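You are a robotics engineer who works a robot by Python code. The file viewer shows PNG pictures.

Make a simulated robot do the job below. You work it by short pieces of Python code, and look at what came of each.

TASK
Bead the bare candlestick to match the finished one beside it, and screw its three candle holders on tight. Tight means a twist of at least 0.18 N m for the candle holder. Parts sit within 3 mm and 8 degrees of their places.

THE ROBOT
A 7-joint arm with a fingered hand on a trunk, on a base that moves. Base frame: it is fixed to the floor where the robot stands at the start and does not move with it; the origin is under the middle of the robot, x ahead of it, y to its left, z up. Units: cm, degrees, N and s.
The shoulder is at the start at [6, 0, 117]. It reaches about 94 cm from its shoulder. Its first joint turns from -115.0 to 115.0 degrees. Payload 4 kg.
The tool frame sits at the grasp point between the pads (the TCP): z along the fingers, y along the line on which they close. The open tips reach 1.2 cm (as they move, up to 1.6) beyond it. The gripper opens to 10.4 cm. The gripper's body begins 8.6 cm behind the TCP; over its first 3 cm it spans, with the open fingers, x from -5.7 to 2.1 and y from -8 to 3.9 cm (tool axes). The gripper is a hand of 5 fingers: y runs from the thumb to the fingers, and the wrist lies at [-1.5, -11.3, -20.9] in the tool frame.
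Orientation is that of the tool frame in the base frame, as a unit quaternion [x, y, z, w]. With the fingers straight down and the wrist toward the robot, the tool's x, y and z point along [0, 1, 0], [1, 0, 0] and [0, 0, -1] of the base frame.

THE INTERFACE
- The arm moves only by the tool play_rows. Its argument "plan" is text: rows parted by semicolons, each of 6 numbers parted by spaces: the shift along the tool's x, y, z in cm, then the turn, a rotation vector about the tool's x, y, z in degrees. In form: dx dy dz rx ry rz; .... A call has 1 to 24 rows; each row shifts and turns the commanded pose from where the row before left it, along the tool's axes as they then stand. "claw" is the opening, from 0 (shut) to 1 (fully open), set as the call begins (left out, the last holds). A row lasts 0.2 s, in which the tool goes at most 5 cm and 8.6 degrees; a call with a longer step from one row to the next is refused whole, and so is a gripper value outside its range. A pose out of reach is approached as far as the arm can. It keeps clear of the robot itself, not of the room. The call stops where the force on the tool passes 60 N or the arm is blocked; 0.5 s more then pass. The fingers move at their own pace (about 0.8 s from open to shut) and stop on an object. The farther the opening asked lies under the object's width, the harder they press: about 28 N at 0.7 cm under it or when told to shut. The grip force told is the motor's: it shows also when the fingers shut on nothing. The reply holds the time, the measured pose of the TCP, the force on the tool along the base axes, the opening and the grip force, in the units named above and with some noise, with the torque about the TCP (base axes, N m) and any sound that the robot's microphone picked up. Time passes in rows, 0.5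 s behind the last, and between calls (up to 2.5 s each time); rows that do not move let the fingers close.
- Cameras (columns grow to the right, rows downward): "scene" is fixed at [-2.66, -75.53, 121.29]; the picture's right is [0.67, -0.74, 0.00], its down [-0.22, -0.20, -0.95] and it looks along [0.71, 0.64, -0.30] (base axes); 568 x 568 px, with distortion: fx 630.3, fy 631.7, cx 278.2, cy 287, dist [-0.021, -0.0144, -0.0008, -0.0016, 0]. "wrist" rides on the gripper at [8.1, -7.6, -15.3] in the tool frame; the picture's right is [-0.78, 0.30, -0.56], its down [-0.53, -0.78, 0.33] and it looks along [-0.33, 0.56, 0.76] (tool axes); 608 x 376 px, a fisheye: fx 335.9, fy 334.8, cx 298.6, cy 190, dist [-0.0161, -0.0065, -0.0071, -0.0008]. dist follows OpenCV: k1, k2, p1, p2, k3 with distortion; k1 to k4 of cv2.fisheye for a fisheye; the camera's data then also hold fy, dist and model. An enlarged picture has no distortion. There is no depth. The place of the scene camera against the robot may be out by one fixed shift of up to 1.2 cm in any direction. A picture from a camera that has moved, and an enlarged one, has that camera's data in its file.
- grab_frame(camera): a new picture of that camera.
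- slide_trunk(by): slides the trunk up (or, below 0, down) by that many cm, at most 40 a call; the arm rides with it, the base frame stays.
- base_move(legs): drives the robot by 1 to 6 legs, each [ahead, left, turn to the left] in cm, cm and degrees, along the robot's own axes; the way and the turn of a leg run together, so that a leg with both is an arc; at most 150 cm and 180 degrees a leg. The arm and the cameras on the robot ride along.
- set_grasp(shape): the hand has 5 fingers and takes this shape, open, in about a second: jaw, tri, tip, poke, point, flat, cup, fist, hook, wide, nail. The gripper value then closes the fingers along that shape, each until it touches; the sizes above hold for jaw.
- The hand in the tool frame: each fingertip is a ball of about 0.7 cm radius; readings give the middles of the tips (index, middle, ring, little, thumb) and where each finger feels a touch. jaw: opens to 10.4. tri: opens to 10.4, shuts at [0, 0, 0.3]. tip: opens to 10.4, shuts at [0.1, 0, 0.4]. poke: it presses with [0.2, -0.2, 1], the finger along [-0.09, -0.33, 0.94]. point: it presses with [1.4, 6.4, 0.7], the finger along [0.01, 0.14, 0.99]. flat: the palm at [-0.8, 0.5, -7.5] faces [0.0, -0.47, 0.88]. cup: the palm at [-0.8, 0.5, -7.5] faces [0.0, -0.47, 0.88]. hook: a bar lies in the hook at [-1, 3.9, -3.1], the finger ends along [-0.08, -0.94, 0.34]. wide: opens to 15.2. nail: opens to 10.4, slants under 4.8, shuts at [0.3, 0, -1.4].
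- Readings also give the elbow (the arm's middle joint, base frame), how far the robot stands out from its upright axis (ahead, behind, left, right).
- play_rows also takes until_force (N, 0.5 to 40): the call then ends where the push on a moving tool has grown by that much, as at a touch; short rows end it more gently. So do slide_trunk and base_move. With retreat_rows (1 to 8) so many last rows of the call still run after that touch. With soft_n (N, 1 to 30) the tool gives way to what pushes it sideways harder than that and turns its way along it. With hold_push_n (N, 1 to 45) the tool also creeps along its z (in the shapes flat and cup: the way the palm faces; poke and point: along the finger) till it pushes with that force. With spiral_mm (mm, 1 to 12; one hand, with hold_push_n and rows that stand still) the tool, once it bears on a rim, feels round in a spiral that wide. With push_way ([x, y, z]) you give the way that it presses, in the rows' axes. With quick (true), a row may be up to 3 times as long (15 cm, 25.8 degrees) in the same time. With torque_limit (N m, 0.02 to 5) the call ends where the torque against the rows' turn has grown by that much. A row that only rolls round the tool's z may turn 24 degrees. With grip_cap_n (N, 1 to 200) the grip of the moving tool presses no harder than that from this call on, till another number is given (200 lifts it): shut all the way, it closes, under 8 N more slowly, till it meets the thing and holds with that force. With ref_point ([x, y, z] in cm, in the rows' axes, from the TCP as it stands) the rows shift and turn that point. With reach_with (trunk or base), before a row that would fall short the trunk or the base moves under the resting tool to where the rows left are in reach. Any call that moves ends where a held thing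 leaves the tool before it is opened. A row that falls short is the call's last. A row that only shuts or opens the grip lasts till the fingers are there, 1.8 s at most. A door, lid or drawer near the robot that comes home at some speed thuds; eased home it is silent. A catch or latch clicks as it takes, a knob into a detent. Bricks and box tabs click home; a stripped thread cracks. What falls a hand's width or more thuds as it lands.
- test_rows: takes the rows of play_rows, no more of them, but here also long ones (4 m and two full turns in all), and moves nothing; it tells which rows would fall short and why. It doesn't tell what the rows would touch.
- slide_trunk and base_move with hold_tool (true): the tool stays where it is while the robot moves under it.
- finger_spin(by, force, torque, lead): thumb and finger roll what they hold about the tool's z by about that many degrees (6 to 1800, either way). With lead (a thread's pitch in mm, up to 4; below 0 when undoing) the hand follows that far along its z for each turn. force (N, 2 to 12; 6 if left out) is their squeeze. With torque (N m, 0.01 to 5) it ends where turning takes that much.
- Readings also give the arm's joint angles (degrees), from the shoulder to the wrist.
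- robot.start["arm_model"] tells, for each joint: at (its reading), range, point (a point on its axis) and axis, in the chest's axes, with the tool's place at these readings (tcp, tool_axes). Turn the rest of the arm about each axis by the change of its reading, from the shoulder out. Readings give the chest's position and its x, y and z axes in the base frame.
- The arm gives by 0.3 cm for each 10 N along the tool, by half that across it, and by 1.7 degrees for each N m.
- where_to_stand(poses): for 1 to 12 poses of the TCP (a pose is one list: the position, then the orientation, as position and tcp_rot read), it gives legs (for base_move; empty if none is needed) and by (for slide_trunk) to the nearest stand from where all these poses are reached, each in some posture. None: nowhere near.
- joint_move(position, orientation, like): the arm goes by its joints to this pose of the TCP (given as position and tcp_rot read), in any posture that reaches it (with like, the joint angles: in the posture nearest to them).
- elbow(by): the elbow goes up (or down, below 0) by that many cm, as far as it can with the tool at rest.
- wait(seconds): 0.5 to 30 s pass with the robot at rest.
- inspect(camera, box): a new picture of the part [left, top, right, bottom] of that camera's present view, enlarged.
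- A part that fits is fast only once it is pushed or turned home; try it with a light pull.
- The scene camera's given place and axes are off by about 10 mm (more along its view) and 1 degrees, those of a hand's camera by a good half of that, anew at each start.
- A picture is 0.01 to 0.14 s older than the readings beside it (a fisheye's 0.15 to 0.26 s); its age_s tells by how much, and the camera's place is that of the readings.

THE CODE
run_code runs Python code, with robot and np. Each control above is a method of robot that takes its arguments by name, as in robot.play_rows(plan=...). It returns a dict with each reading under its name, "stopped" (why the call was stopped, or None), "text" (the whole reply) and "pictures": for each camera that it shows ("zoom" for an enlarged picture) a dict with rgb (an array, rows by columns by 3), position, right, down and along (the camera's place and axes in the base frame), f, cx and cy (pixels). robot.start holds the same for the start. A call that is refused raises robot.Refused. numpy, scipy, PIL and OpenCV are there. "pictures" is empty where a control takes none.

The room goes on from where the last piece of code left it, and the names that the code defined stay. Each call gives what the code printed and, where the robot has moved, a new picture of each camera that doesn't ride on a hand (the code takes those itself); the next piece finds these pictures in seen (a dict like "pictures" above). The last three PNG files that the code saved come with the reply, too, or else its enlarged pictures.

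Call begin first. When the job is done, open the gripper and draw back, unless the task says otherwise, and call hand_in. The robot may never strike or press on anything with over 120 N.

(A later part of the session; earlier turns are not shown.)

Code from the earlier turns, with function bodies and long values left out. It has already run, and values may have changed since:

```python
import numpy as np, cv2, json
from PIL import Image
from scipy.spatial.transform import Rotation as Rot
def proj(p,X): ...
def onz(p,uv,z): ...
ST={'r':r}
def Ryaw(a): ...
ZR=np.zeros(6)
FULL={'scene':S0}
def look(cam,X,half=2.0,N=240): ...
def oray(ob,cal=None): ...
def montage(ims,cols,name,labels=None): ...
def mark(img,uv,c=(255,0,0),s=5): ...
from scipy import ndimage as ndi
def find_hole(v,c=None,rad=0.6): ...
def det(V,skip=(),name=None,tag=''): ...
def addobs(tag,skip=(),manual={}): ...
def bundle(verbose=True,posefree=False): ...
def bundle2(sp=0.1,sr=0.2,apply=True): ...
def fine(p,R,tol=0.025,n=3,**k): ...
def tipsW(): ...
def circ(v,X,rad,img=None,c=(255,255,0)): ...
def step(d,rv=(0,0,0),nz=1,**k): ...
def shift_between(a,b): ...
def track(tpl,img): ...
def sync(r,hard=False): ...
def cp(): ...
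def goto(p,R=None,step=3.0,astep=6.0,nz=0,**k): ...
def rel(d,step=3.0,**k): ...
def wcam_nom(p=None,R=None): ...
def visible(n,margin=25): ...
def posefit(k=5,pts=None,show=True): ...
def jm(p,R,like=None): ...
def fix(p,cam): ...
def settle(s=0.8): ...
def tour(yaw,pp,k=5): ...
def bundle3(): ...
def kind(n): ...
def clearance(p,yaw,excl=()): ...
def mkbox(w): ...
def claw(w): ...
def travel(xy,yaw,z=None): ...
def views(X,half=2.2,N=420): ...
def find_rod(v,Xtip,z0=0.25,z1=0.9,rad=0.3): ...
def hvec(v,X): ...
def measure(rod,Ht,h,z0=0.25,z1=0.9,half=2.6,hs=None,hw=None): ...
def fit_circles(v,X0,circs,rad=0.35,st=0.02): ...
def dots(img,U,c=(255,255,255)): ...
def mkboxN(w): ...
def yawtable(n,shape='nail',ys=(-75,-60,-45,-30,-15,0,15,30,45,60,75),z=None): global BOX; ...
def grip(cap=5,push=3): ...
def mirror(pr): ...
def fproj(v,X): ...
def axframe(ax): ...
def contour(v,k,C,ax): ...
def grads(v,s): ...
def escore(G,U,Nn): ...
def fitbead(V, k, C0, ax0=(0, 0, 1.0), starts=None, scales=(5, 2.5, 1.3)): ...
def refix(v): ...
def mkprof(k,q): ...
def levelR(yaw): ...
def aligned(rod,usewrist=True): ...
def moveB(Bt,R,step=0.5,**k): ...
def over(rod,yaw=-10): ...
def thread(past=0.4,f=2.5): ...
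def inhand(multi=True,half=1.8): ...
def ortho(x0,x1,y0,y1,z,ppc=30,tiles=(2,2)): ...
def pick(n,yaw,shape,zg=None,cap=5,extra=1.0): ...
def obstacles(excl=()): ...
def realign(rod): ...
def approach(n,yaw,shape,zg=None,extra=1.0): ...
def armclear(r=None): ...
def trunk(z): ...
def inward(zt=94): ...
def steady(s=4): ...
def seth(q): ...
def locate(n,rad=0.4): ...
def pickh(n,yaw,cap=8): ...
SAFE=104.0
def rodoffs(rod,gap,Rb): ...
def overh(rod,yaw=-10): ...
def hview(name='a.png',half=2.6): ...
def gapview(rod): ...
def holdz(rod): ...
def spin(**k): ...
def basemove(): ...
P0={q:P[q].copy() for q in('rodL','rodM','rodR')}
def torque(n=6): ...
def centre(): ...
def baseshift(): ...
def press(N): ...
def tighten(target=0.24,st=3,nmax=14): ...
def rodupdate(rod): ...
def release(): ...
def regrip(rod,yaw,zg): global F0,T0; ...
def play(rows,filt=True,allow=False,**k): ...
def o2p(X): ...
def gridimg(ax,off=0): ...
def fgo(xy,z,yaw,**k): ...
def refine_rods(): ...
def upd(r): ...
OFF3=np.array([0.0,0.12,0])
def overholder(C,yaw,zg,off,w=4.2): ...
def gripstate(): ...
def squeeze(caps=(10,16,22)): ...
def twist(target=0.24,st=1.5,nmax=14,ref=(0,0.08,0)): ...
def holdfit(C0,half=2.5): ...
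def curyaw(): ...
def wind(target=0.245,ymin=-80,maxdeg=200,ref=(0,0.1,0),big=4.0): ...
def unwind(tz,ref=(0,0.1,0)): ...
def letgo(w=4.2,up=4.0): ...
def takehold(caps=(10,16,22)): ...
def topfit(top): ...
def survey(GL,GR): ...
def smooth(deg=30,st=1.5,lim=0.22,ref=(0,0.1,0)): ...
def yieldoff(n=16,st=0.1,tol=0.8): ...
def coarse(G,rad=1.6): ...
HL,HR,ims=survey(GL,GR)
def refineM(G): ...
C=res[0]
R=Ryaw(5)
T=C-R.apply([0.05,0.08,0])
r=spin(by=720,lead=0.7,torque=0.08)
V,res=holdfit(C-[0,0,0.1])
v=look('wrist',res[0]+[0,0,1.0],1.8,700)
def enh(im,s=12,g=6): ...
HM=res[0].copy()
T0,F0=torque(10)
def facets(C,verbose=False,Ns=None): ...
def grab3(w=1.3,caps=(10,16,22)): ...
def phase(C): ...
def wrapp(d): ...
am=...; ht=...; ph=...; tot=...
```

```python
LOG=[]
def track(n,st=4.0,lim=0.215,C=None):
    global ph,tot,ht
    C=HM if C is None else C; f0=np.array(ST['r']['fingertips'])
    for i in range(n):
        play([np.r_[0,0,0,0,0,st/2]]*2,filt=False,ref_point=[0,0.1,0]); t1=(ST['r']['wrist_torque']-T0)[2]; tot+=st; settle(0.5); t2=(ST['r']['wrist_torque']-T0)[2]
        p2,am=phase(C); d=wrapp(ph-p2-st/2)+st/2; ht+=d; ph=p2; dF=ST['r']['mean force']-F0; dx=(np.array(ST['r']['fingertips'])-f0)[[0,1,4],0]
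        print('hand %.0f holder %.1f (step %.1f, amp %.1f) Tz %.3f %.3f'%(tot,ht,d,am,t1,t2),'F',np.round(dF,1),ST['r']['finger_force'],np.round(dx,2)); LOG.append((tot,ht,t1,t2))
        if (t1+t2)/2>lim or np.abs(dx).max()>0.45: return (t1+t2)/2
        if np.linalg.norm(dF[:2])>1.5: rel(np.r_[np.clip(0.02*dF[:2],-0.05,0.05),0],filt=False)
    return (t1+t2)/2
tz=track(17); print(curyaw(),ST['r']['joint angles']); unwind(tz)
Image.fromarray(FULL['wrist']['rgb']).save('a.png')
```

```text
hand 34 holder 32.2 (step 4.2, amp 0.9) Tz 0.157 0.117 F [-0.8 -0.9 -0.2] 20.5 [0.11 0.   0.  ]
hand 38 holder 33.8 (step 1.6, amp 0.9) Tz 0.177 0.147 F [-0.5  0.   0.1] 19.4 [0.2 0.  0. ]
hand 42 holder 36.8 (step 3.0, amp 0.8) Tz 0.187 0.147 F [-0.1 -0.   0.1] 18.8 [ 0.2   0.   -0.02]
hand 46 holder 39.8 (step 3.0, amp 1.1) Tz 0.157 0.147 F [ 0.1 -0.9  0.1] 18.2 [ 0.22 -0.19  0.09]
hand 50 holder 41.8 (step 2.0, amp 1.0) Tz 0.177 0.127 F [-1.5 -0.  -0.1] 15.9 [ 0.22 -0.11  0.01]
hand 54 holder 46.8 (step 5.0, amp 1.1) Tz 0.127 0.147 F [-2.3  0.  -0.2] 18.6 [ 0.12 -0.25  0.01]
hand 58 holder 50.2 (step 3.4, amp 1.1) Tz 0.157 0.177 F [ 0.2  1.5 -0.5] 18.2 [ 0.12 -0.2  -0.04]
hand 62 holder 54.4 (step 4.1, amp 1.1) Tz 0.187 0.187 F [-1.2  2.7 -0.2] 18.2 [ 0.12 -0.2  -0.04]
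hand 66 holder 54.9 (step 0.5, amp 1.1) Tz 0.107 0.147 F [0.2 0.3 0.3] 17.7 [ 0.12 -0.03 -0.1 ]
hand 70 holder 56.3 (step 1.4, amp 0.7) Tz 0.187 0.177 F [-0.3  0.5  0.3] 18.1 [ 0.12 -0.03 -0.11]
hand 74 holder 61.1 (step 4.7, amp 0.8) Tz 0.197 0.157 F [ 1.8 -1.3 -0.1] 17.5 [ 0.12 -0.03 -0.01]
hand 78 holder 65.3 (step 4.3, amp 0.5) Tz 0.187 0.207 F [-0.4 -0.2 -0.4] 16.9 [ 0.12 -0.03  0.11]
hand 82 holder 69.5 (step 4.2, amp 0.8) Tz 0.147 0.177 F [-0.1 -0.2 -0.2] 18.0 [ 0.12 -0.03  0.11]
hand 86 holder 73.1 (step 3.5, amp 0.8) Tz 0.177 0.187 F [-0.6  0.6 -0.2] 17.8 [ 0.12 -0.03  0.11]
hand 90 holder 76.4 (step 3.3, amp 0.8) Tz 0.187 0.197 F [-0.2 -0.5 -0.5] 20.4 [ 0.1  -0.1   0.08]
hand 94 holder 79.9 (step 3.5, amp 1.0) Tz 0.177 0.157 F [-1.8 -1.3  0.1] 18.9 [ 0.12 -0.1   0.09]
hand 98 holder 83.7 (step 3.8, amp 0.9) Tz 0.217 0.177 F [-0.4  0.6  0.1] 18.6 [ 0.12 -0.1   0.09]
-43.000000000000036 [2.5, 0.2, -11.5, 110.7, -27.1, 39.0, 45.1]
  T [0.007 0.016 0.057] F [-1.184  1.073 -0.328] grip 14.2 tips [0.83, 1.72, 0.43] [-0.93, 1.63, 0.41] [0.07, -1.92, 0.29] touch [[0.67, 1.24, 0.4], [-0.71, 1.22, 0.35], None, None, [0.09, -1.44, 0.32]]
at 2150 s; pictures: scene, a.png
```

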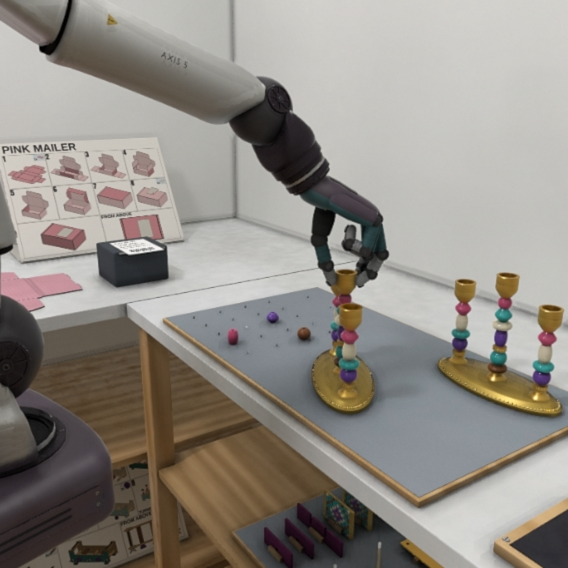

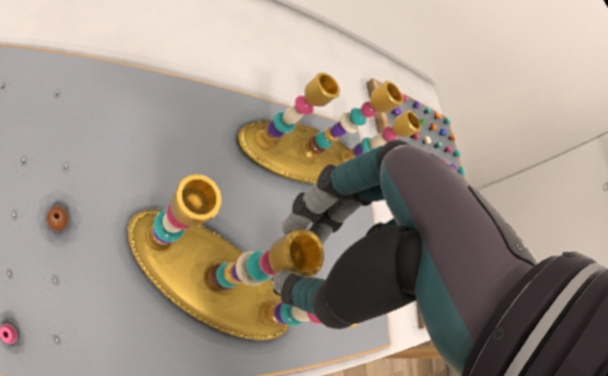

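```python
letgo(up=3.5)
goto([*cp()[0][:2],SAFE],step=1.5,filt=False); goto([60,-36,SAFE],Ryaw(0),filt=False); jm([60,-36,SAFE],Ryaw(0)); settle()
GL=coarse(np.r_[HL[:2],96.05],0.8); GR=coarse(np.r_[HR[:2],96.05],0.8)
HL,HR,ims=survey(GL,GR); HM=np.r_[(HL+HR)[:2]/2,96.97]
ang=np.degrees(np.arctan2(*(HL-HR)[[1,0]]))
overholder(HM,-25,HM[2]+0.85,OFF3)
T0,F0=torque(10); print(T0,F0)
grab3(0.9,(10,18,28))
pG,RG=cp(); pG=pG.copy()
for i in range(8):
    rel([0,0,0.12],filt=False); T,F=torque(2); print('up %.2f'%(cp()[0][2]-pG[2]),'F',np.round(F-F0,1),'T',np.round(T-T0,2),ST['r']['finger_force'],ST['r']['touch'][4],ST['r']['position'][2])
    if (F-F0)[2]<-22: break
settle(); v=look('scene',np.r_[HM[:2],89],11,700); Image.fromarray(v['rgb']).save('a.png')
```

```text
T [0.014 0.019 0.014] F [-0.061 -0.053 -0.168] grip 0.0 tips [0.9, 2.79, 0.45] [-0.98, 2.92, 0.42] [-0.04, -2.85, 0.26] touch None
top [ 65.232 -25.917  96.05 ] 12.1 fit [ 65.262 -25.916  94.567] tilt [-0.326 -0.28 ] 3.16
top [ 55.497 -34.727  96.05 ] 11.2 fit [ 55.468 -34.69   94.706] tilt [0.132 0.084] 3.71
centre [ 60.365 -30.303  94.636] spacing 13.148855203294584 angle 41.85631885505599
  wrist check [ 0.034 -0.04   0.   ] 11.0 [3.7, -2.5, -15.8, 109.2, -6.4, 36.5, 9.2]
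  low offset [0.039 0.01 ] 11.3
[-0.013  0.005  0.01 ] [-0.073  0.023 -0.02 ]
  T [-0.007 -0.062  0.013] F [ 0.713 -0.936 -0.097] grip 26.8 tips [1.04, 1.66, 0.38] [-0.88, 1.49, 0.43] [0.08, -1.71, 0.32] touch [[0.79, 1.3, 0.42], [-0.69, 1.2, 0.44], None, None, [0.11, -1.23, 0.28]]
up 0.12 F [-1.1 -0.1 -3.6] T [ 0.01 -0.   -0.04] 26.2 [0.24, -1.31, 0.24] 97.87
up 0.24 F [-2.  -0.6 -6.1] T [-0.01  0.01 -0.01] 26.6 [0.2, -1.28, 0.32] 97.92
up 0.36 F [-0.1 -0.8 -9.5] T [-0.01  0.   -0.02] 26.6 [0.19, -1.34, 0.39] 97.95
up 0.48 F [  0.3  -0.  -14.2] T [-0.01 -0.02 -0.03] 26.1 [0.23, -1.27, 0.25] 98.01
up 0.60 F [ -0.    0.1 -14.1] T [-0.01  0.   -0.02] 25.7 [0.15, -1.3, 0.3] 98.18
up 0.72 F [  0.2   0.1 -14. ] T [-0.01 -0.   -0.01] 25.3 [0.2, -1.3, 0.26] 98.25
up 0.84 F [ -0.3   0.1 -13.7] T [-0.02  0.   -0.01] 26.0 [0.2, -1.29, 0.32] 98.37
up 0.96 F [  0.1   0.  -14. ] T [-0.02 -0.01  0.01] 25.7 [0.2, -1.26, 0.35] 98.53
at 2207 s; pictures: scene, a.png
```

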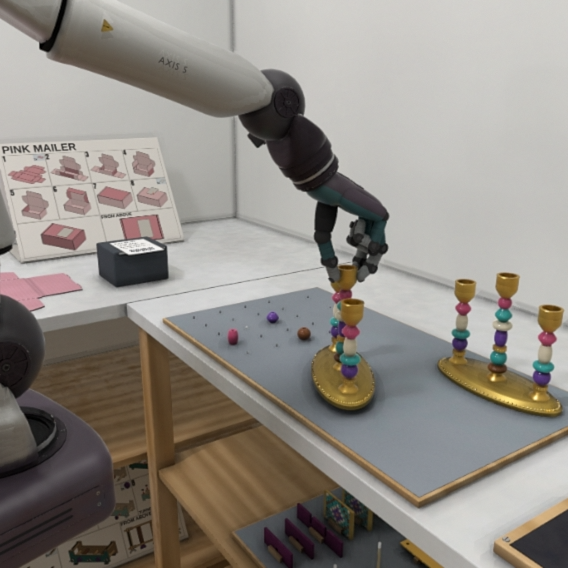

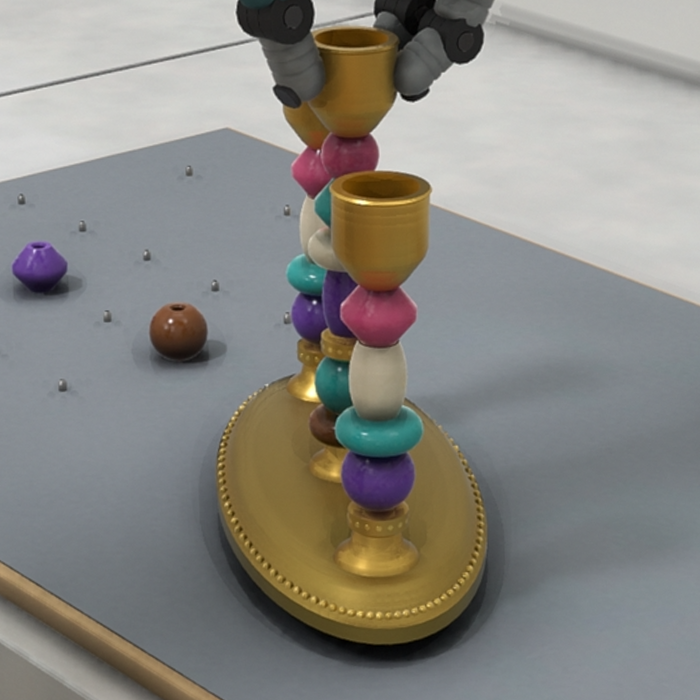

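```python
dA=75.4-ang; p,R=cp(); off=RG.inv().apply(HM-pG); off[2]=0
R2=Rot.from_euler('z',dA,degrees=True)*RG; T=np.r_[P0['rodM'][:2]-R2.apply(off)[:2],p[2]]; print(dA,p,T,off)
goto(T,R2,step=0.15,astep=1.6,filt=False); Tq,F=torque(2); print('F',F-F0,'T',Tq-T0)
for i in range(14):
    rel([0,0,-0.1],filt=False); Tq,F=torque(1); print('z %.2f'%(cp()[0][2]-pG[2]),'F',np.round(F-F0,1),'T',np.round(Tq-T0,2))
    if (F-F0)[2]>-1.0: break
Tq,F=torque(3); dF=F-F0; print(dF)
if np.linalg.norm(dF[:2])>1.0: rel(np.r_[np.clip(0.025*dF[:2],-0.08,0.08),0],filt=False)
settle(); v=look('scene',np.r_[P0['rodM'][:2],89],12,700); Image.fromarray(v['rgb']).save('a.png')
```

```text
33.54368114494402 [ 60.274 -30.397  98.78 ] [ 58.722 -28.885  98.78 ] [0.124 0.043 0.   ]
F [  0.013   0.122 -14.035] T [-0.012  0.005 -0.01 ]
z 0.86 F [ -0.4  -0.2 -14.2] T [-0.01 -0.03 -0.01]
z 0.76 F [  0.1   0.3 -13.9] T [-0.03 -0.02 -0.01]
z 0.66 F [  0.1  -0.2 -13.4] T [-0.01  0.04 -0.01]
z 0.56 F [ -0.6  -0.3 -13.9] T [ 0. -0.  0.]
z 0.46 F [  0.4   0.2 -13.8] T [-0.02 -0.    0.  ]
z 0.36 F [  0.3  -0.1 -14. ] T [ 0.01 -0.02 -0.01]
z 0.26 F [  0.2   0.2 -13.8] T [-0.04 -0.02 -0.02]
z 0.16 F [  0.5  -0.4 -14. ] T [-0.04 -0.   -0.04]
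z 0.06 F [ -0.8  -0.5 -11.1] T [ 0.   0.  -0.1]
z -0.04 F [-0.2 -0.9 -8.8] T [-0.01 -0.03 -0.15]
z -0.14 F [ 0.9 -0.7 -5.6] T [ 0.03 -0.   -0.01]
z -0.24 F [ 0.4  0.9 -5. ] T [-0.04 -0.06 -0.11]
z -0.34 F [ 1.5 -0.4 -2.5] T [ 0.03 -0.08 -0.1 ]
STOP/RESYNC: None 0.64
z 0.20 F [0.6 0.5 0.4] T [ 0.    0.02 -0.13]
[0.69  0.827 0.613]
at 2233 s; pictures: scene, a.png
```

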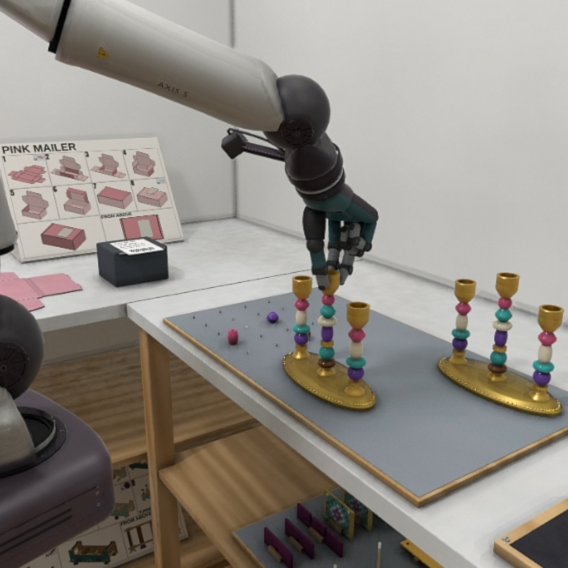

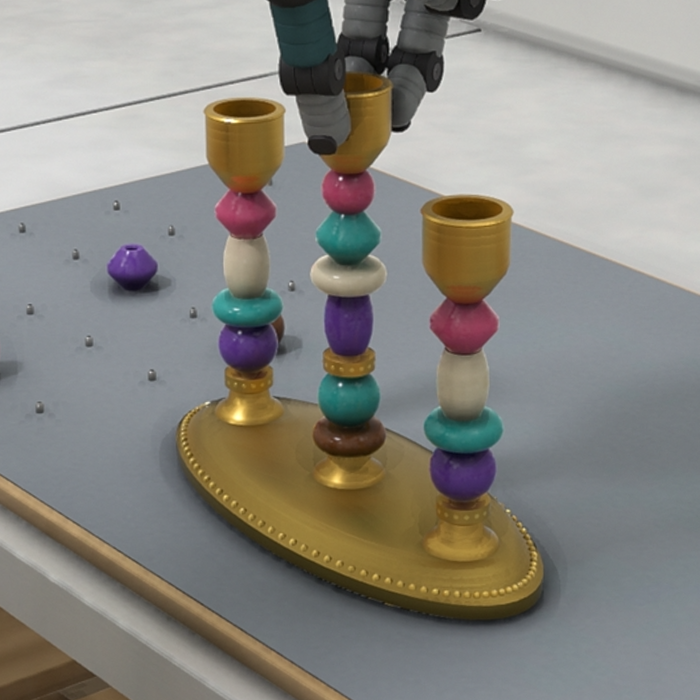

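```python
def letgo2(w=4.2,up=3.5,asked=0.9):
    play([ZR]*3,claw=claw(asked),grip_cap_n=10,filt=False,allow=True)
    play([ZR]*3,claw=claw(asked),grip_cap_n=4,filt=False,allow=True)
    play([ZR]*5,claw=claw(w),filt=False,allow=True); gripstate()
    rel([0,0,up],step=0.5,until_force=3,filt=False)
def resurvey(GL,GR,rad=1.0):
    global HL,HR,HM,ang
    goto([*cp()[0][:2],SAFE],step=1.5,filt=False); goto([60,-36,SAFE+1],Ryaw(0),filt=False); jm([60,-36,SAFE+1],Ryaw(0)); settle()
    GL=coarse(np.r_[GL[:2],96.05],rad); GR=coarse(np.r_[GR[:2],96.05],rad)
    HL,HR,ims=survey(GL,GR); HM=np.r_[(HL+HR)[:2]/2,96.97]; ang=np.degrees(np.arctan2(*(HL-HR)[[1,0]])); HL[2]=HR[2]=94.57
    print('off first pose',(HM-P0['rodM'])[:2],'turn %.1f'%(ang-75.4)); montage(ims,4,'a.png')
letgo2(); resurvey(P0['rodL'],P0['rodR'])
```

```text
T [ 0.046 -0.025 -0.01 ] F [-0.16  -0.036 -0.047] grip 0.0 tips [0.74, 2.78, 0.39] [-0.86, 2.81, 0.29] [0.01, -2.9, 0.35] touch None
STOP/RESYNC: None 0.68
top [ 60.817 -22.57   96.05 ] 12.2 fit [ 60.858 -22.534  94.505] tilt [-0.079 -0.133] 4.19
top [ 56.526 -35.012  96.05 ] 11.1 fit [ 56.531 -35.013  94.56 ] tilt [0.008 0.254] 3.96
centre [ 58.695 -28.773  94.532] spacing 13.20811995003679 angle 70.88031480078045
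off first pose [-0.052 -0.017] turn -4.5
at 2247 s; pictures: scene, a.png
```

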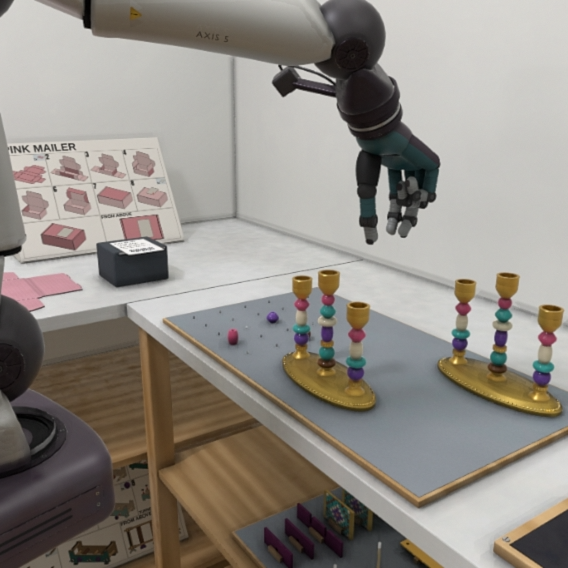

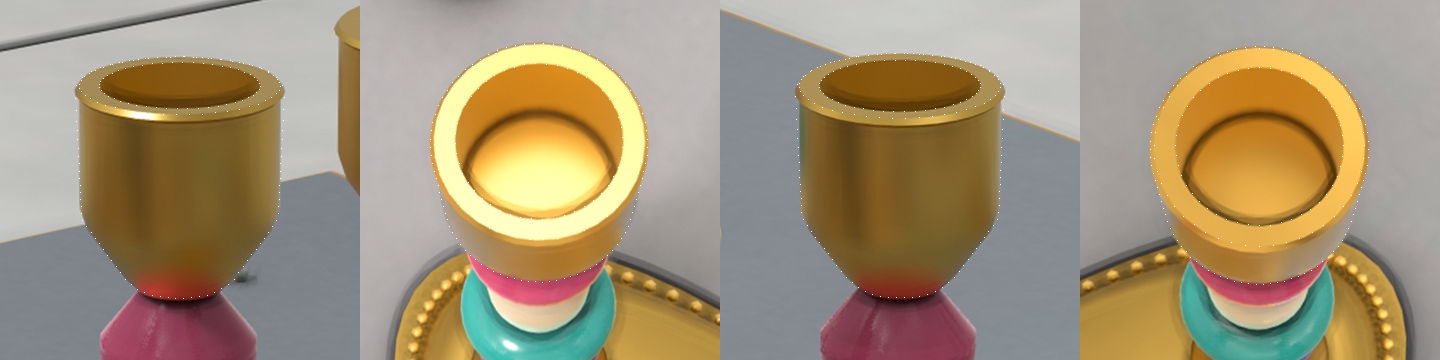

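```python
def stroke(C,deg=15,st=1.5,lim=0.23,ref=(0,0.1,0)):
    global ph
    y0=curyaw(); f0=np.array(ST['r']['fingertips'])
    r=play([np.r_[0,0,0,0,0,st]]*int(round(deg/st)),filt=False,allow=True,ref_point=list(ref),torque_limit=lim)
    tz=(r['wrist_torque']-T0)[2]; stp=bool(r['stopped']); dF=r['force']-F0; y1=curyaw()
    back=max(0,tz-0.03)/0.035
    r=play([np.r_[0,0,0,0,0,-back]],filt=False,allow=True,ref_point=list(ref)); settle(0.5); r=ST['r']
    p2,am=phase(C); net=y0-curyaw(); d=wrapp(ph-p2-0.6*net)+0.6*net; ph=p2
    print('turned %.1f net %.1f holder %.1f (amp %.1f) peak Tz %.3f limit-stop %s after %.3f'%(y0-y1,net,d,am,tz,stp,(r['wrist_torque']-T0)[2]),'F',np.round(r['mean force']-F0,1),r['finger_force'],'tips x',np.array(r['fingertips'])[[0,1,4],0])
    dF=r['mean force']-F0
    if 1.2<np.linalg.norm(dF[:2])<4: rel(np.r_[np.clip(0.02*dF[:2],-0.06,0.06),0],filt=False)
    return tz,stp,d,abs(r['fingertips'][4][0])>0.4
overholder(HM,45,HM[2]+0.85,OFF3)
T0,F0=torque(10); print(T0,F0)
grab3(0.9,(10,18,28)); settle(); ph,am=phase(HM)
for i in range(4):
    tz,stp,d,bad=stroke(HM)
    if stp or bad: break
Image.fromarray(FULL['wrist']['rgb']).save('a.png')
```

```text
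wrist check [0. 0. 0.] 10.4 [14.3, 9.9, -22.7, 96.8, 42.5, 73.1, -93.9]
  low offset [-0.001 -0.02 ] 11.0
[-0.004 -0.004  0.007] [-0.018  0.088  0.008]
  T [ 0.027  0.004 -0.027] F [-0.542  0.499  0.235] grip 27.6 tips [0.97, 1.59, 0.44] [-0.91, 1.63, 0.41] [0.04, -1.69, 0.3] touch [[0.68, 1.3, 0.37], [-0.7, 1.33, 0.39], None, None, [-0.02, -1.29, 0.25]]
turned 15.0 net 10.1 holder 3.2 (amp 0.8) peak Tz 0.203 limit-stop False after 0.083 F [ 1.7 -0.6  0.1] 28.0 tips x [ 0.89 -0.65  0.08]
turned 15.0 net 10.3 holder 2.3 (amp 1.1) peak Tz 0.193 limit-stop False after 0.123 F [ 3.  -2.5 -0.3] 27.6 tips x [ 0.89 -0.81  0.17]
turned 15.0 net 10.6 holder 2.7 (amp 1.2) peak Tz 0.183 limit-stop False after 0.133 F [-0.4 -3.2  1.3] 23.6 tips x [ 1.13 -0.87  0.11]
turned 15.0 net 8.6 holder 3.9 (amp 1.0) peak Tz 0.253 limit-stop False after 0.103 F [-1.2 -2.9 -0.2] 24.5 tips x [ 0.86 -0.94  0.22]
at 2300 s; pictures: scene, a.png
```

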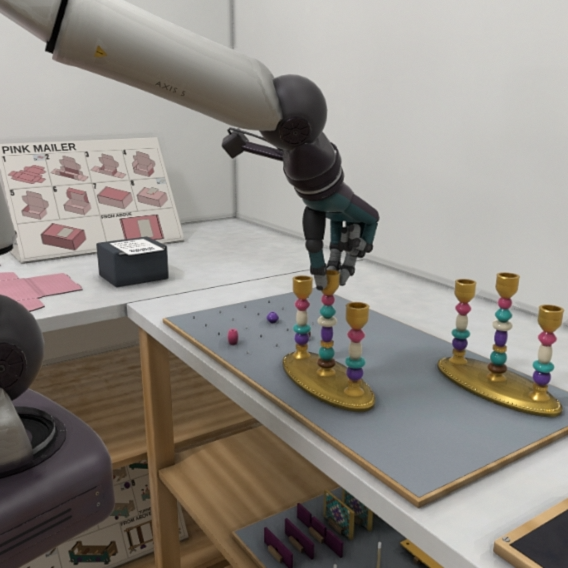

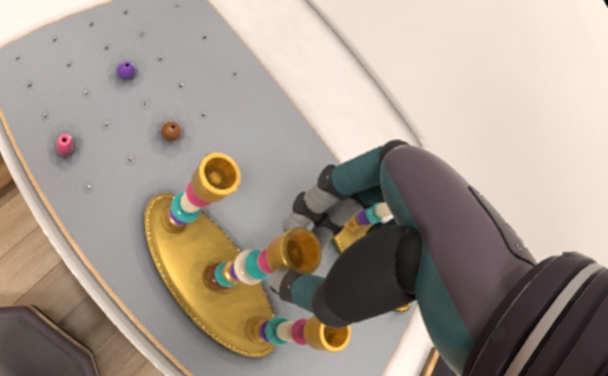

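```python
play([np.r_[0,0,0,0,0,-2]]*2,filt=False,allow=True,ref_point=[0,0.1,0]); gripstate()
letgo2()
def proof(C,yaw,lim=0.24,deg=30,st=1.5,ref=(0,0.1,0)):
    global T0,F0,ph
    X,sc,im=(None,0,None)
    overholder(C,yaw,C[2]+0.85,OFF3)
    T0,F0=torque(10); settle(0.5); ph0,am0=phase(C)
    grab3(0.9,(10,18,28)); Ts,Fs=torque(3); t0=(Ts-T0)[2]
    y0=curyaw()
    r=play([np.r_[0,0,0,0,0,st]]*int(round(deg/st)),filt=False,allow=True,ref_point=list(ref),torque_limit=float(lim-t0))
    tz=(r['wrist_torque']-T0)[2]; stp=r['stopped']; y1=curyaw(); tips=np.array(r['fingertips'])[[0,1,4],0]
    r=play([np.r_[0,0,0,0,0,-max(0,tz-0.05)/0.03]],filt=False,allow=True,ref_point=list(ref))
    print('start %.3f turned %.1f Tz at stop %.3f'%(t0,y0-y1,tz),stp,'tips x',tips); T,F=gripstate()
    if abs(ST['r']['fingertips'][4][0])>0.45 or np.linalg.norm(F)>5: print('SLIP'); return None
    letgo2(up=0.05); settle(0.5); ph1,am1=phase(C); print('holder turned (mod 11.25) %.1f'%((ph0-ph1+2)%11.25-2),round(am0,1),round(am1,1))
    rel([0,0,3.5],step=0.5,until_force=3,filt=False)
    return tz,y0-y1
print(proof(HM,25))
Image.fromarray(FULL['wrist']['rgb']).save('a.png')
```

```text
T [-0.016 -0.026 -0.124] F [ 0.218 -4.141  0.392] grip 24.5 tips [0.96, 1.57, 0.39] [-0.74, 1.39, 0.36] [0.22, -1.8, 0.25] touch [[0.8, 1.3, 0.39], [-0.44, 1.12, 0.4], None, None, [0.24, -1.4, 0.32]]
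  T [-0.003 -0.009 -0.01 ] F [-0.175 -0.141  0.112] grip 0.0 tips [0.95, 2.91, 0.43] [-0.86, 2.84, 0.29] [0.01, -2.92, 0.31] touch None
  wrist check [0.015 0.037 0.   ] 10.5 [10.5, 3.3, -23.3, 103.7, 38.6, 58.2, -74.9]
  low offset [ 0.024 -0.01 ] 11.3
  T [ 0.011 -0.026 -0.017] F [-0.64  -0.513 -0.157] grip 27.3 tips [0.89, 1.56, 0.37] [-0.91, 1.57, 0.41] [-0.07, -1.73, 0.17] touch [[0.63, 1.24, 0.38], [-0.62, 1.4, 0.39], None, None, [0.17, -1.2, 0.2]]
start -0.033 turned 30.0 Tz at stop 0.230 None tips x [ 1.06 -0.79  0.08]
  T [-0.009 -0.02   0.123] F [ 0.776 -1.813  0.04 ] grip 27.6 tips [0.84, 1.52, 0.37] [-0.85, 1.64, 0.4] [0.31, -1.77, 0.33] touch [[0.62, 1.12, 0.39], [-0.67, 1.33, 0.43], None, None, [0.22, -1.33, 0.28]]
  T [ 0.018  0.01  -0.013] F [ 0.093 -0.04  -0.163] grip 0.1 tips [0.93, 2.99, 0.4] [-0.89, 2.74, 0.47] [0.05, -2.9, 0.24] touch None
holder turned (mod 11.25) 3.2 1.2 1.1
(np.float64(0.22999999999999998), np.float64(30.00000000000001))
at 2357 s; pictures: scene, a.png
```

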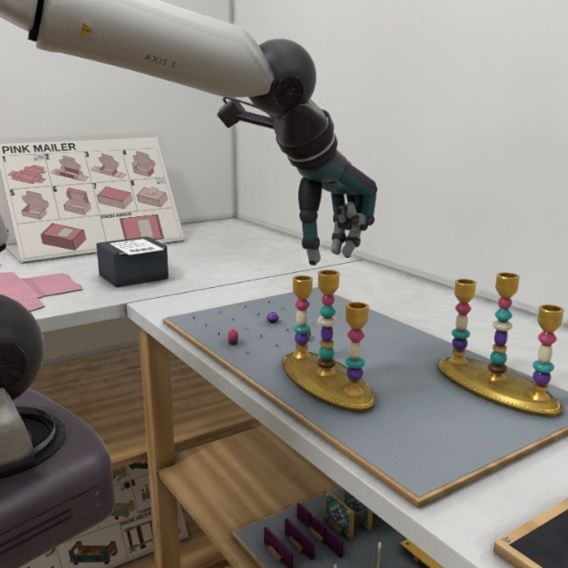

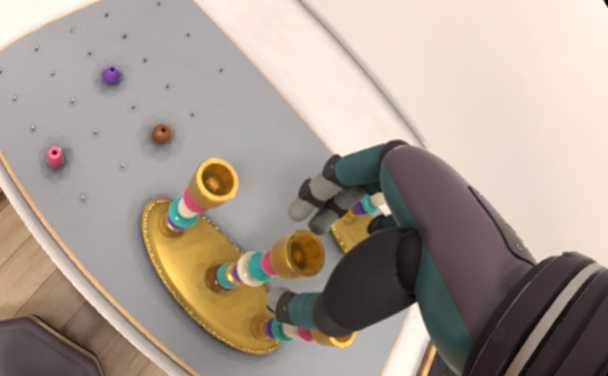

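```python
res_=proof(HM,25,lim=0.23,deg=27); print(res_)
if res_: resurvey(HL,HR)
```

```text
wrist check [0.03  0.009 0.   ] 10.4 [9.5, 3.1, -24.4, 104.1, 39.1, 58.1, -75.6]
  low offset [ 0.001 -0.001] 11.1
  T [-0.002 -0.004  0.008] F [-1.508  0.683 -0.188] grip 27.8 tips [0.89, 1.64, 0.33] [-1.09, 1.63, 0.38] [-0.01, -1.66, 0.36] touch [[0.63, 1.08, 0.44], [-0.78, 1.3, 0.42], None, None, [-0.1, -1.29, 0.31]]
EXTRA {'stopped in row 12': 'the torque grew by the amount asked; the commanded pose is now the measured one'}
STOP/RESYNC: stopped in row 12: the torque grew by the amount asked; the commanded pose is now the measured one 0.22
start -0.005 turned 14.6 Tz at stop 0.158 stopped in row 12: the torque grew by the amount asked; the commanded pose is now the measured one tips x [ 0.93 -0.86 -0.34]
  T [-0.005 -0.054  0.195] F [ 0.765 -1.273  0.235] grip 26.9 tips [0.77, 1.53, 0.44] [-0.93, 1.74, 0.43] [0.09, -1.63, 0.34] touch [[0.61, 1.26, 0.39], [-0.68, 1.32, 0.42], None, None, [0.08, -1.3, 0.34]]
  T [-0.005  0.003  0.011] F [ 0.042 -0.147  0.042] grip 0.0 tips [0.81, 2.88, 0.36] [-0.83, 2.81, 0.44] [0.0, -2.97, 0.33] touch None
holder turned (mod 11.25) 3.0 0.9 1.0
(np.float64(0.158), np.float64(14.611198573525067))
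top [ 60.789 -22.682  96.05 ] 12.2 fit [ 60.839 -22.655  94.489] tilt [-0.159  0.008] 4.19
top [ 56.407 -35.037  96.05 ] 11.2 fit [ 56.385 -35.003  94.672] tilt [ 0.006 -0.029] 3.77
centre [ 58.612 -28.829  94.581] spacing 13.126200264234969 angle 70.16290996664493
off first pose [-0.135 -0.072] turn -5.2
at 2406 s; pictures: scene, a.png
```

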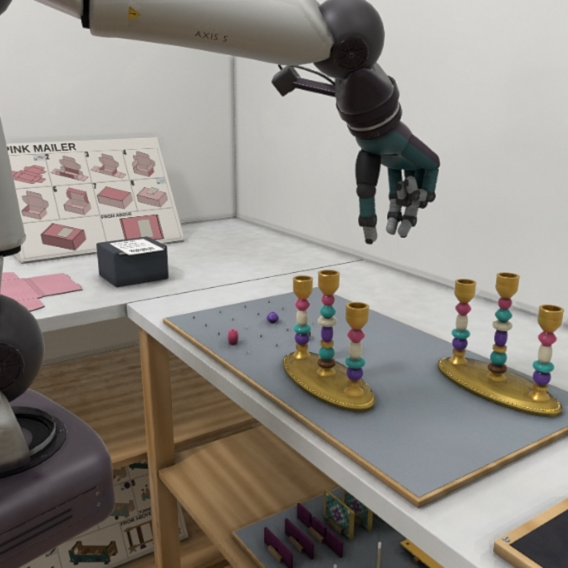

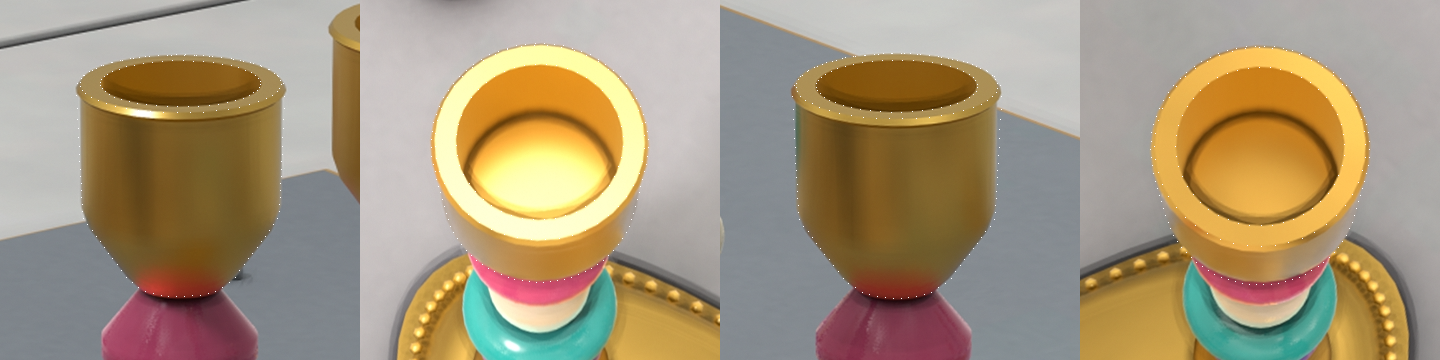

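```python
for k in range(2):
    res_=proof(HM,25,lim=0.26,deg=30); print(res_)
    if not res_ or (res_[0]>0.235 and res_[1]<20): break
Image.fromarray(FULL['wrist']['rgb']).save('a.png')
```

```text
wrist check [0.09  0.028 0.   ] 10.4 [10.6, 3.0, -23.1, 104.0, 38.4, 58.0, -74.9]
  low offset [0.011 0.017] 11.3
  T [ 0.017 -0.062 -0.031] F [ 0.164 -2.212  0.919] grip 27.6 tips [0.79, 1.67, 0.38] [-1.01, 1.51, 0.36] [-0.06, -1.83, 0.3] touch [[0.48, 1.34, 0.41], [-0.63, 1.29, 0.42], None, None, [0.01, -1.29, 0.25]]
EXTRA {'stopped in row 1': 'the held thing left the tool; the commanded pose is now the measured one'}
STOP/RESYNC: stopped in row 1: the held thing left the tool; the commanded pose is now the measured one 1.22
start -0.041 turned 30.0 Tz at stop -0.001 None tips x [ 0.72 -0.85  1.48]
  T [-0.073  0.168 -0.238] F [ 3.798 11.331  7.253] grip 0.1 tips [0.89, 1.23, 0.48] [-0.87, 1.23, 0.42] [-0.08, -1.16, 0.33] touch [None, None, None, None, [-0.72, -2.27, -1.17]]
SLIP
None
at 2446 s; pictures: scene, a.png
```

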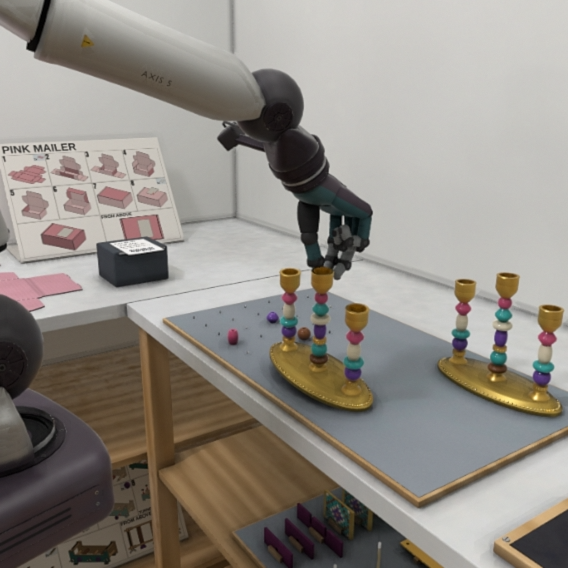

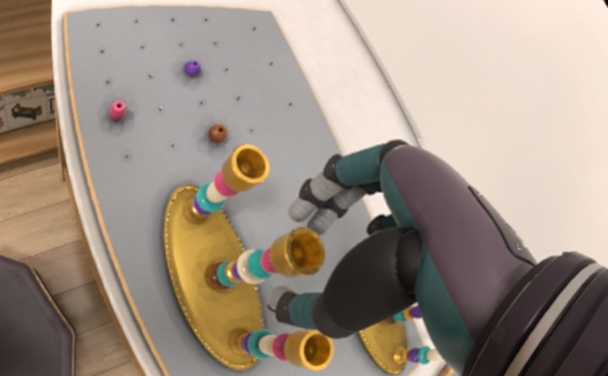

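```python
settle(0.5); print(ST['r']['text']); print(cp()[0],curyaw())
V=views(np.r_[HM[:2]+[-1,1],91],12,640); V2=views(np.r_[HM[:2]+[-1,0],97.5],4,640)
montage([V[0]['rgb'],V2[0]['rgb'],V2[1]['rgb']],3,'a.png'); Image.fromarray(FULL['wrist']['rgb']).save('b.png')
```

```text
clock: 2446.8
position: [58.9, -28.11, 98.55]
tcp_rot: [0.739, 0.674, 0.0, 0.003]
force: [2.2, 9.7, 5.5]
mean force: [2.42, 9.73, 5.77]
wrist_torque: [-0.11, 0.17, -0.24]
width: 0.96
finger_force: 0.0
shape: tri
fingertips: [[0.89, 1.23, 0.48], [-0.87, 1.23, 0.42], [-2.46, -0.66, -5.54], [-3.58, -0.8, -6.16], [0.05, -1.28, 0.31]]
touch: [-, -, -, -, [-0.61, -2.48, -1.2]]
joint angles: [6.6, -3.2, -17.2, 113.0, 17.5, 35.8, -29.8]
elbow: [17.43, -16.07, 131.21]
trunk travel left (down, up): [-54.4, 44.6]
robot x, y, heading: [13.05, -16.03, 0.3]
stands out: [50.9, 27.6, 27.6, 27.6]
chest position: [13.16, -15.76, 96.32]
chest axes: [[1.0, 0.0008, -0.0007], [-0.0008, 1.0, -0.0017], [0.0007, 0.0017, 1.0]]
[ 59.03 -28.    98.65] -5.105645525123747
at 2447 s; pictures: scene, a.png, b.png
```

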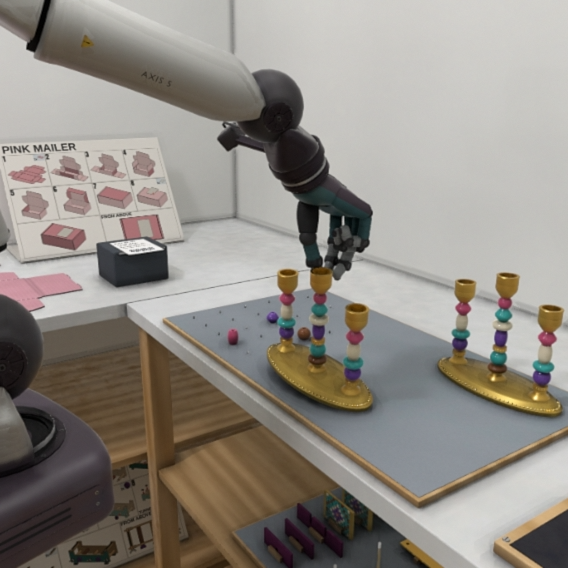

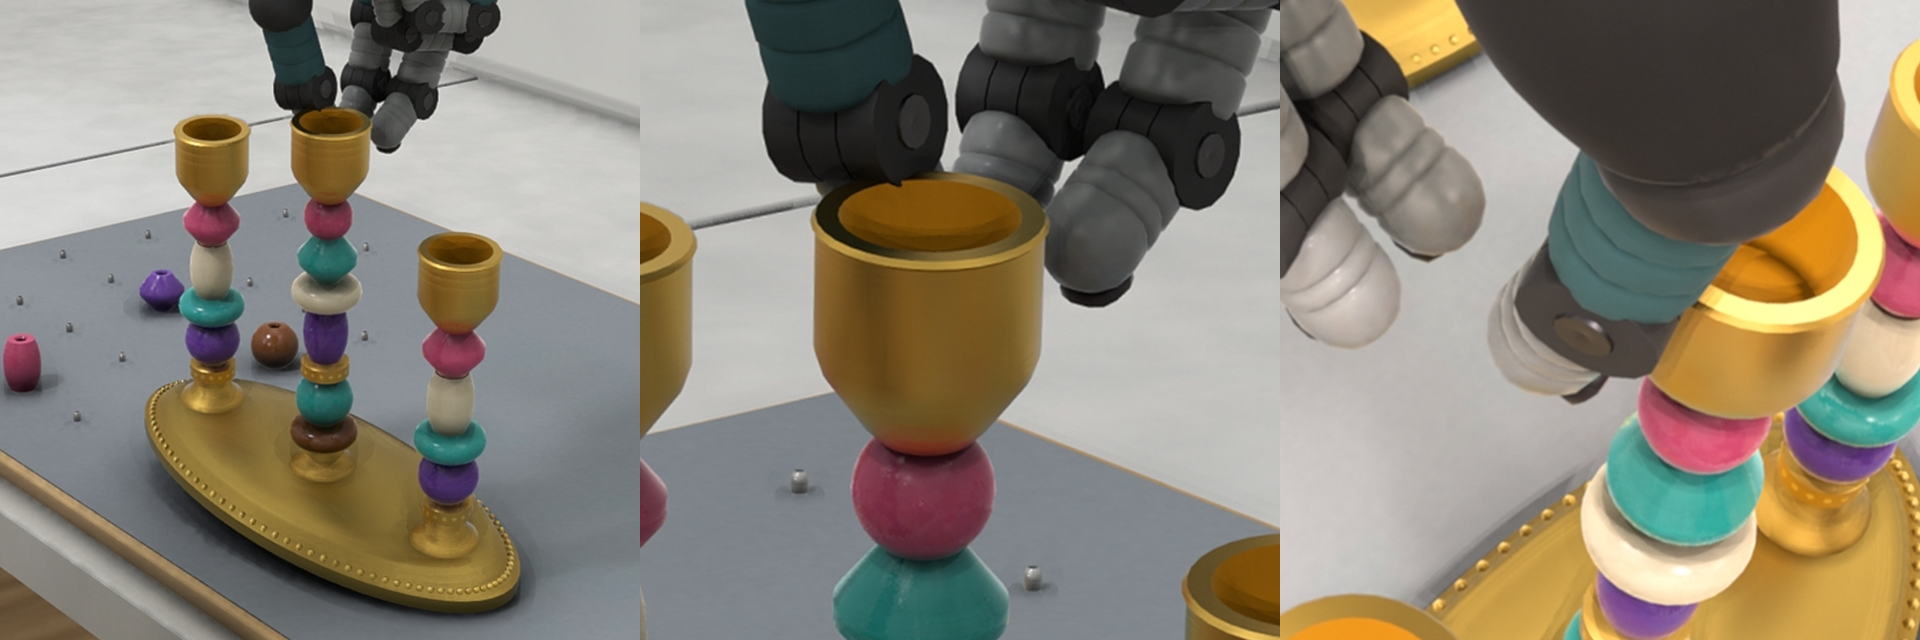

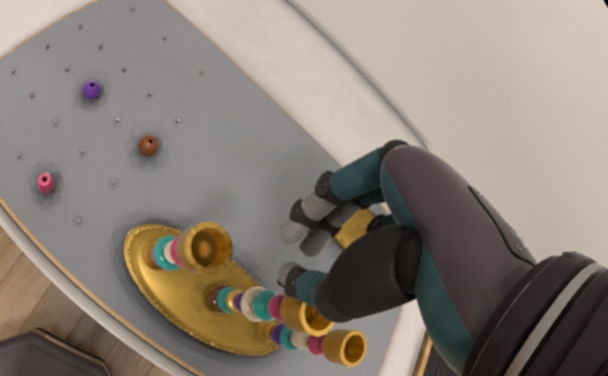

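```python
F=ST['r']['mean force']-F0
for i in range(20):
    u=F[:2]/max(np.linalg.norm(F[:2]),1e-6)
    r=rel(np.r_[0.2*u,-0.07],step=0.08,filt=False,allow=True); r=upd(robot.wait(seconds=0.5)); F=r['mean force']-F0
    print(i,np.round(F,1),r['position'],r.get('touch'))
    if np.linalg.norm(F[:2])<1.0: break
settle(0.5); V=views(np.r_[HM[:2]+[-1,1],91],12,640); V2=views(np.r_[HM[:2]+[-1,0],97.5],4,640)
montage([V[0]['rgb'],V2[0]['rgb'],V2[1]['rgb']],3,'a.png'); Image.fromarray(FULL['wrist']['rgb']).save('b.png')
```

```text
0 [2.1 9.7 4.1] [58.96, -27.97, 98.36] [None, None, None, None, [-0.62, -2.43, -1.14]]
1 [2.4 8.7 2.4] [59.01, -27.64, 98.24] [None, None, None, None, [-0.56, -2.38, -1.16]]
2 [2.3 7.5 0.6] [58.96, -27.51, 98.21] [None, None, None, None, [-0.56, -2.27, -1.11]]
3 [ 2.   7.7 -0.5] [59.17, -27.35, 98.1] [None, None, None, None, [-0.7, -2.24, -1.14]]
4 [ 2.   7.  -0.5] [59.19, -27.31, 97.98] [None, None, None, None, [-0.6, -2.08, -1.1]]
5 [ 2.7  6.2 -2.2] [59.18, -27.04, 97.89] [None, None, None, None, [-0.56, -2.21, -1.05]]
6 [ 2.6  6.  -1.5] [59.32, -26.95, 97.71] [None, None, None, None, [-0.54, -2.16, -1.0]]
7 [ 3.2  4.6 -1.4] [59.55, -26.77, 97.72] [None, None, None, None, [-0.7, -2.0, -1.03]]
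8 [ 3.1  3.7 -1.1] [59.34, -26.59, 97.67] [None, None, None, None, [-0.72, -2.12, -0.89]]
9 [2.6 1.9 0.9] [59.51, -26.54, 97.7] [None, None, None, None, [-0.69, -2.18, -0.84]]
STOP/RESYNC: None 0.68
10 [ 0.4  0.5 -0.2] [59.69, -26.61, 97.67] [None, None, None, None, [-0.72, -2.15, -0.88]]
at 2465 s; pictures: scene, a.png, b.png
```

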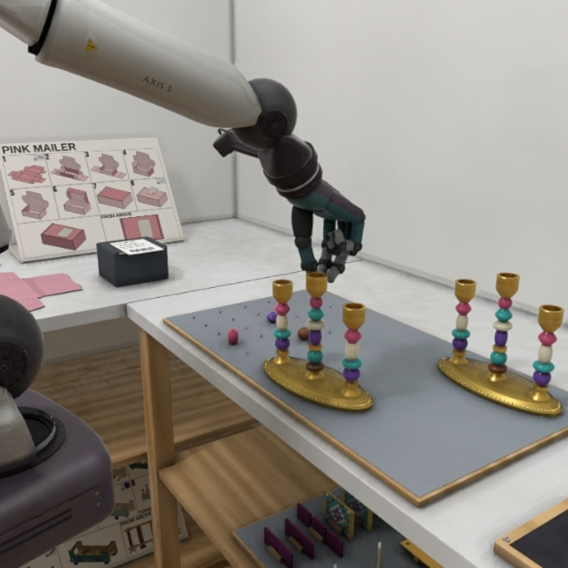

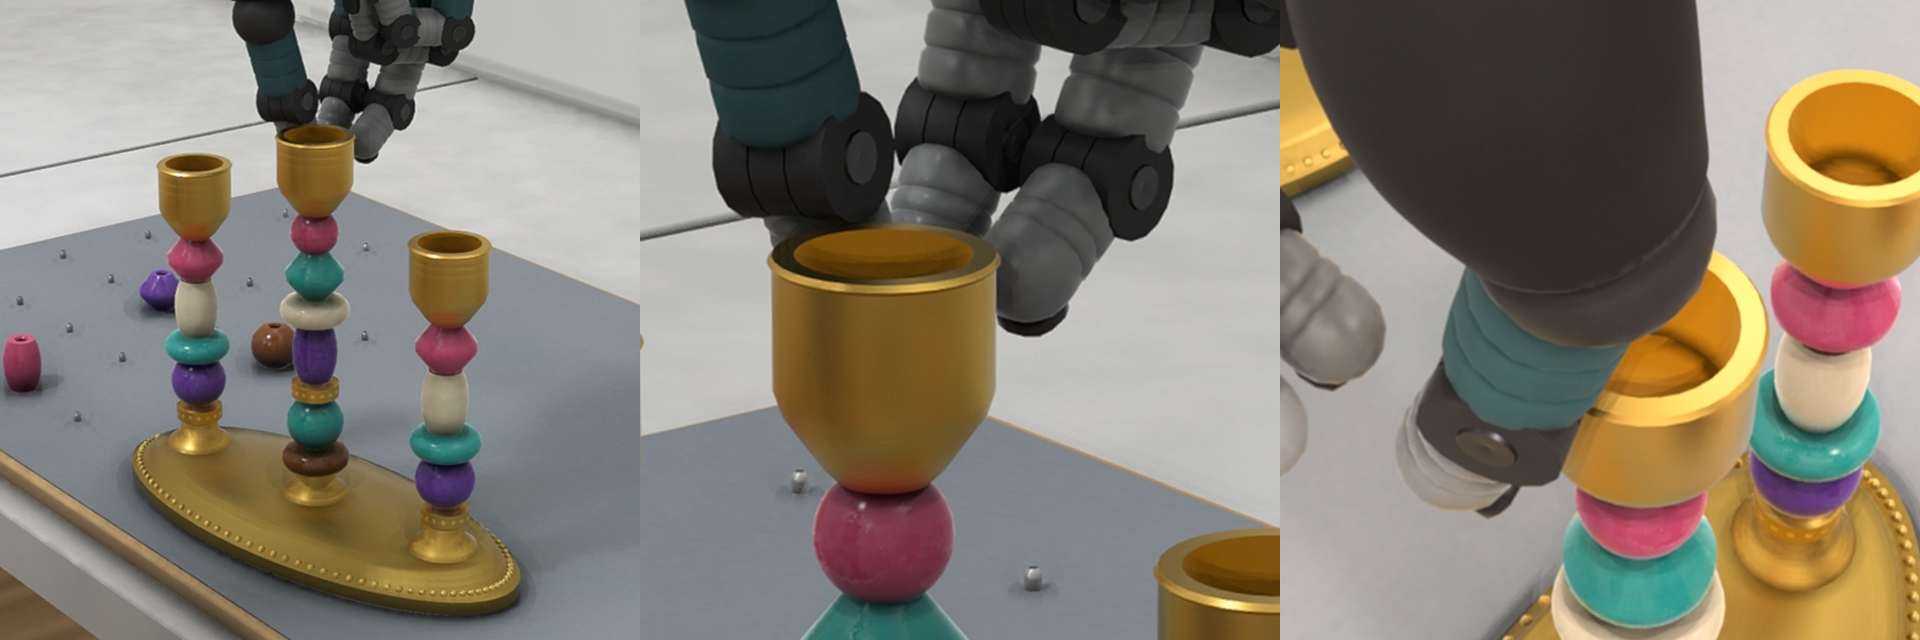

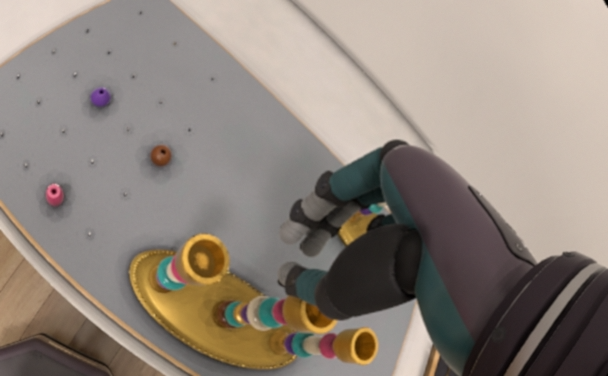

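```python
rel([0.6,0.5,0.2],step=0.15,filt=False,allow=True); T,F=torque(2); print(F-F0,ST['r'].get('touch'))
rel([0.2,0,3.0],step=0.4,until_force=3,filt=False,allow=True); T,F=torque(2); print(F-F0,ST['r'].get('touch'),cp()[0])
goto([*cp()[0][:2],SAFE+1],step=1.5,filt=False); play([ZR]*5,claw=claw(4.2),filt=False)
goto([59,-35,SAFE+1],Ryaw(0),filt=False); jm([59,-35,SAFE+1],Ryaw(0)); settle()
w=look('wrist',np.array([57,-28.5,96.]),10,700); Image.fromarray(w['rgb']).save('b.png')
resurvey(np.array([57.9,-21.8]),np.array([56.0,-34.9]),1.6)
```

```text
[ 0.046 -0.099 -0.149] None
[-0.164 -0.359  0.256] None [ 60.49 -26.12 100.79]
top [ 57.644 -21.736  96.05 ] 12.2 fit [ 57.656 -21.7    94.507] tilt [ 0.212 -0.247] 4.25
top [ 56.004 -34.778  96.05 ] 11.2 fit [ 55.996 -34.786  94.557] tilt [0.086 0.044] 4.04
centre [ 56.826 -28.243  94.532] spacing 13.190694776538768 angle 82.7697696897847
off first pose [-1.921  0.514] turn 7.4
at 2479 s; pictures: scene, b.png, a.png
```

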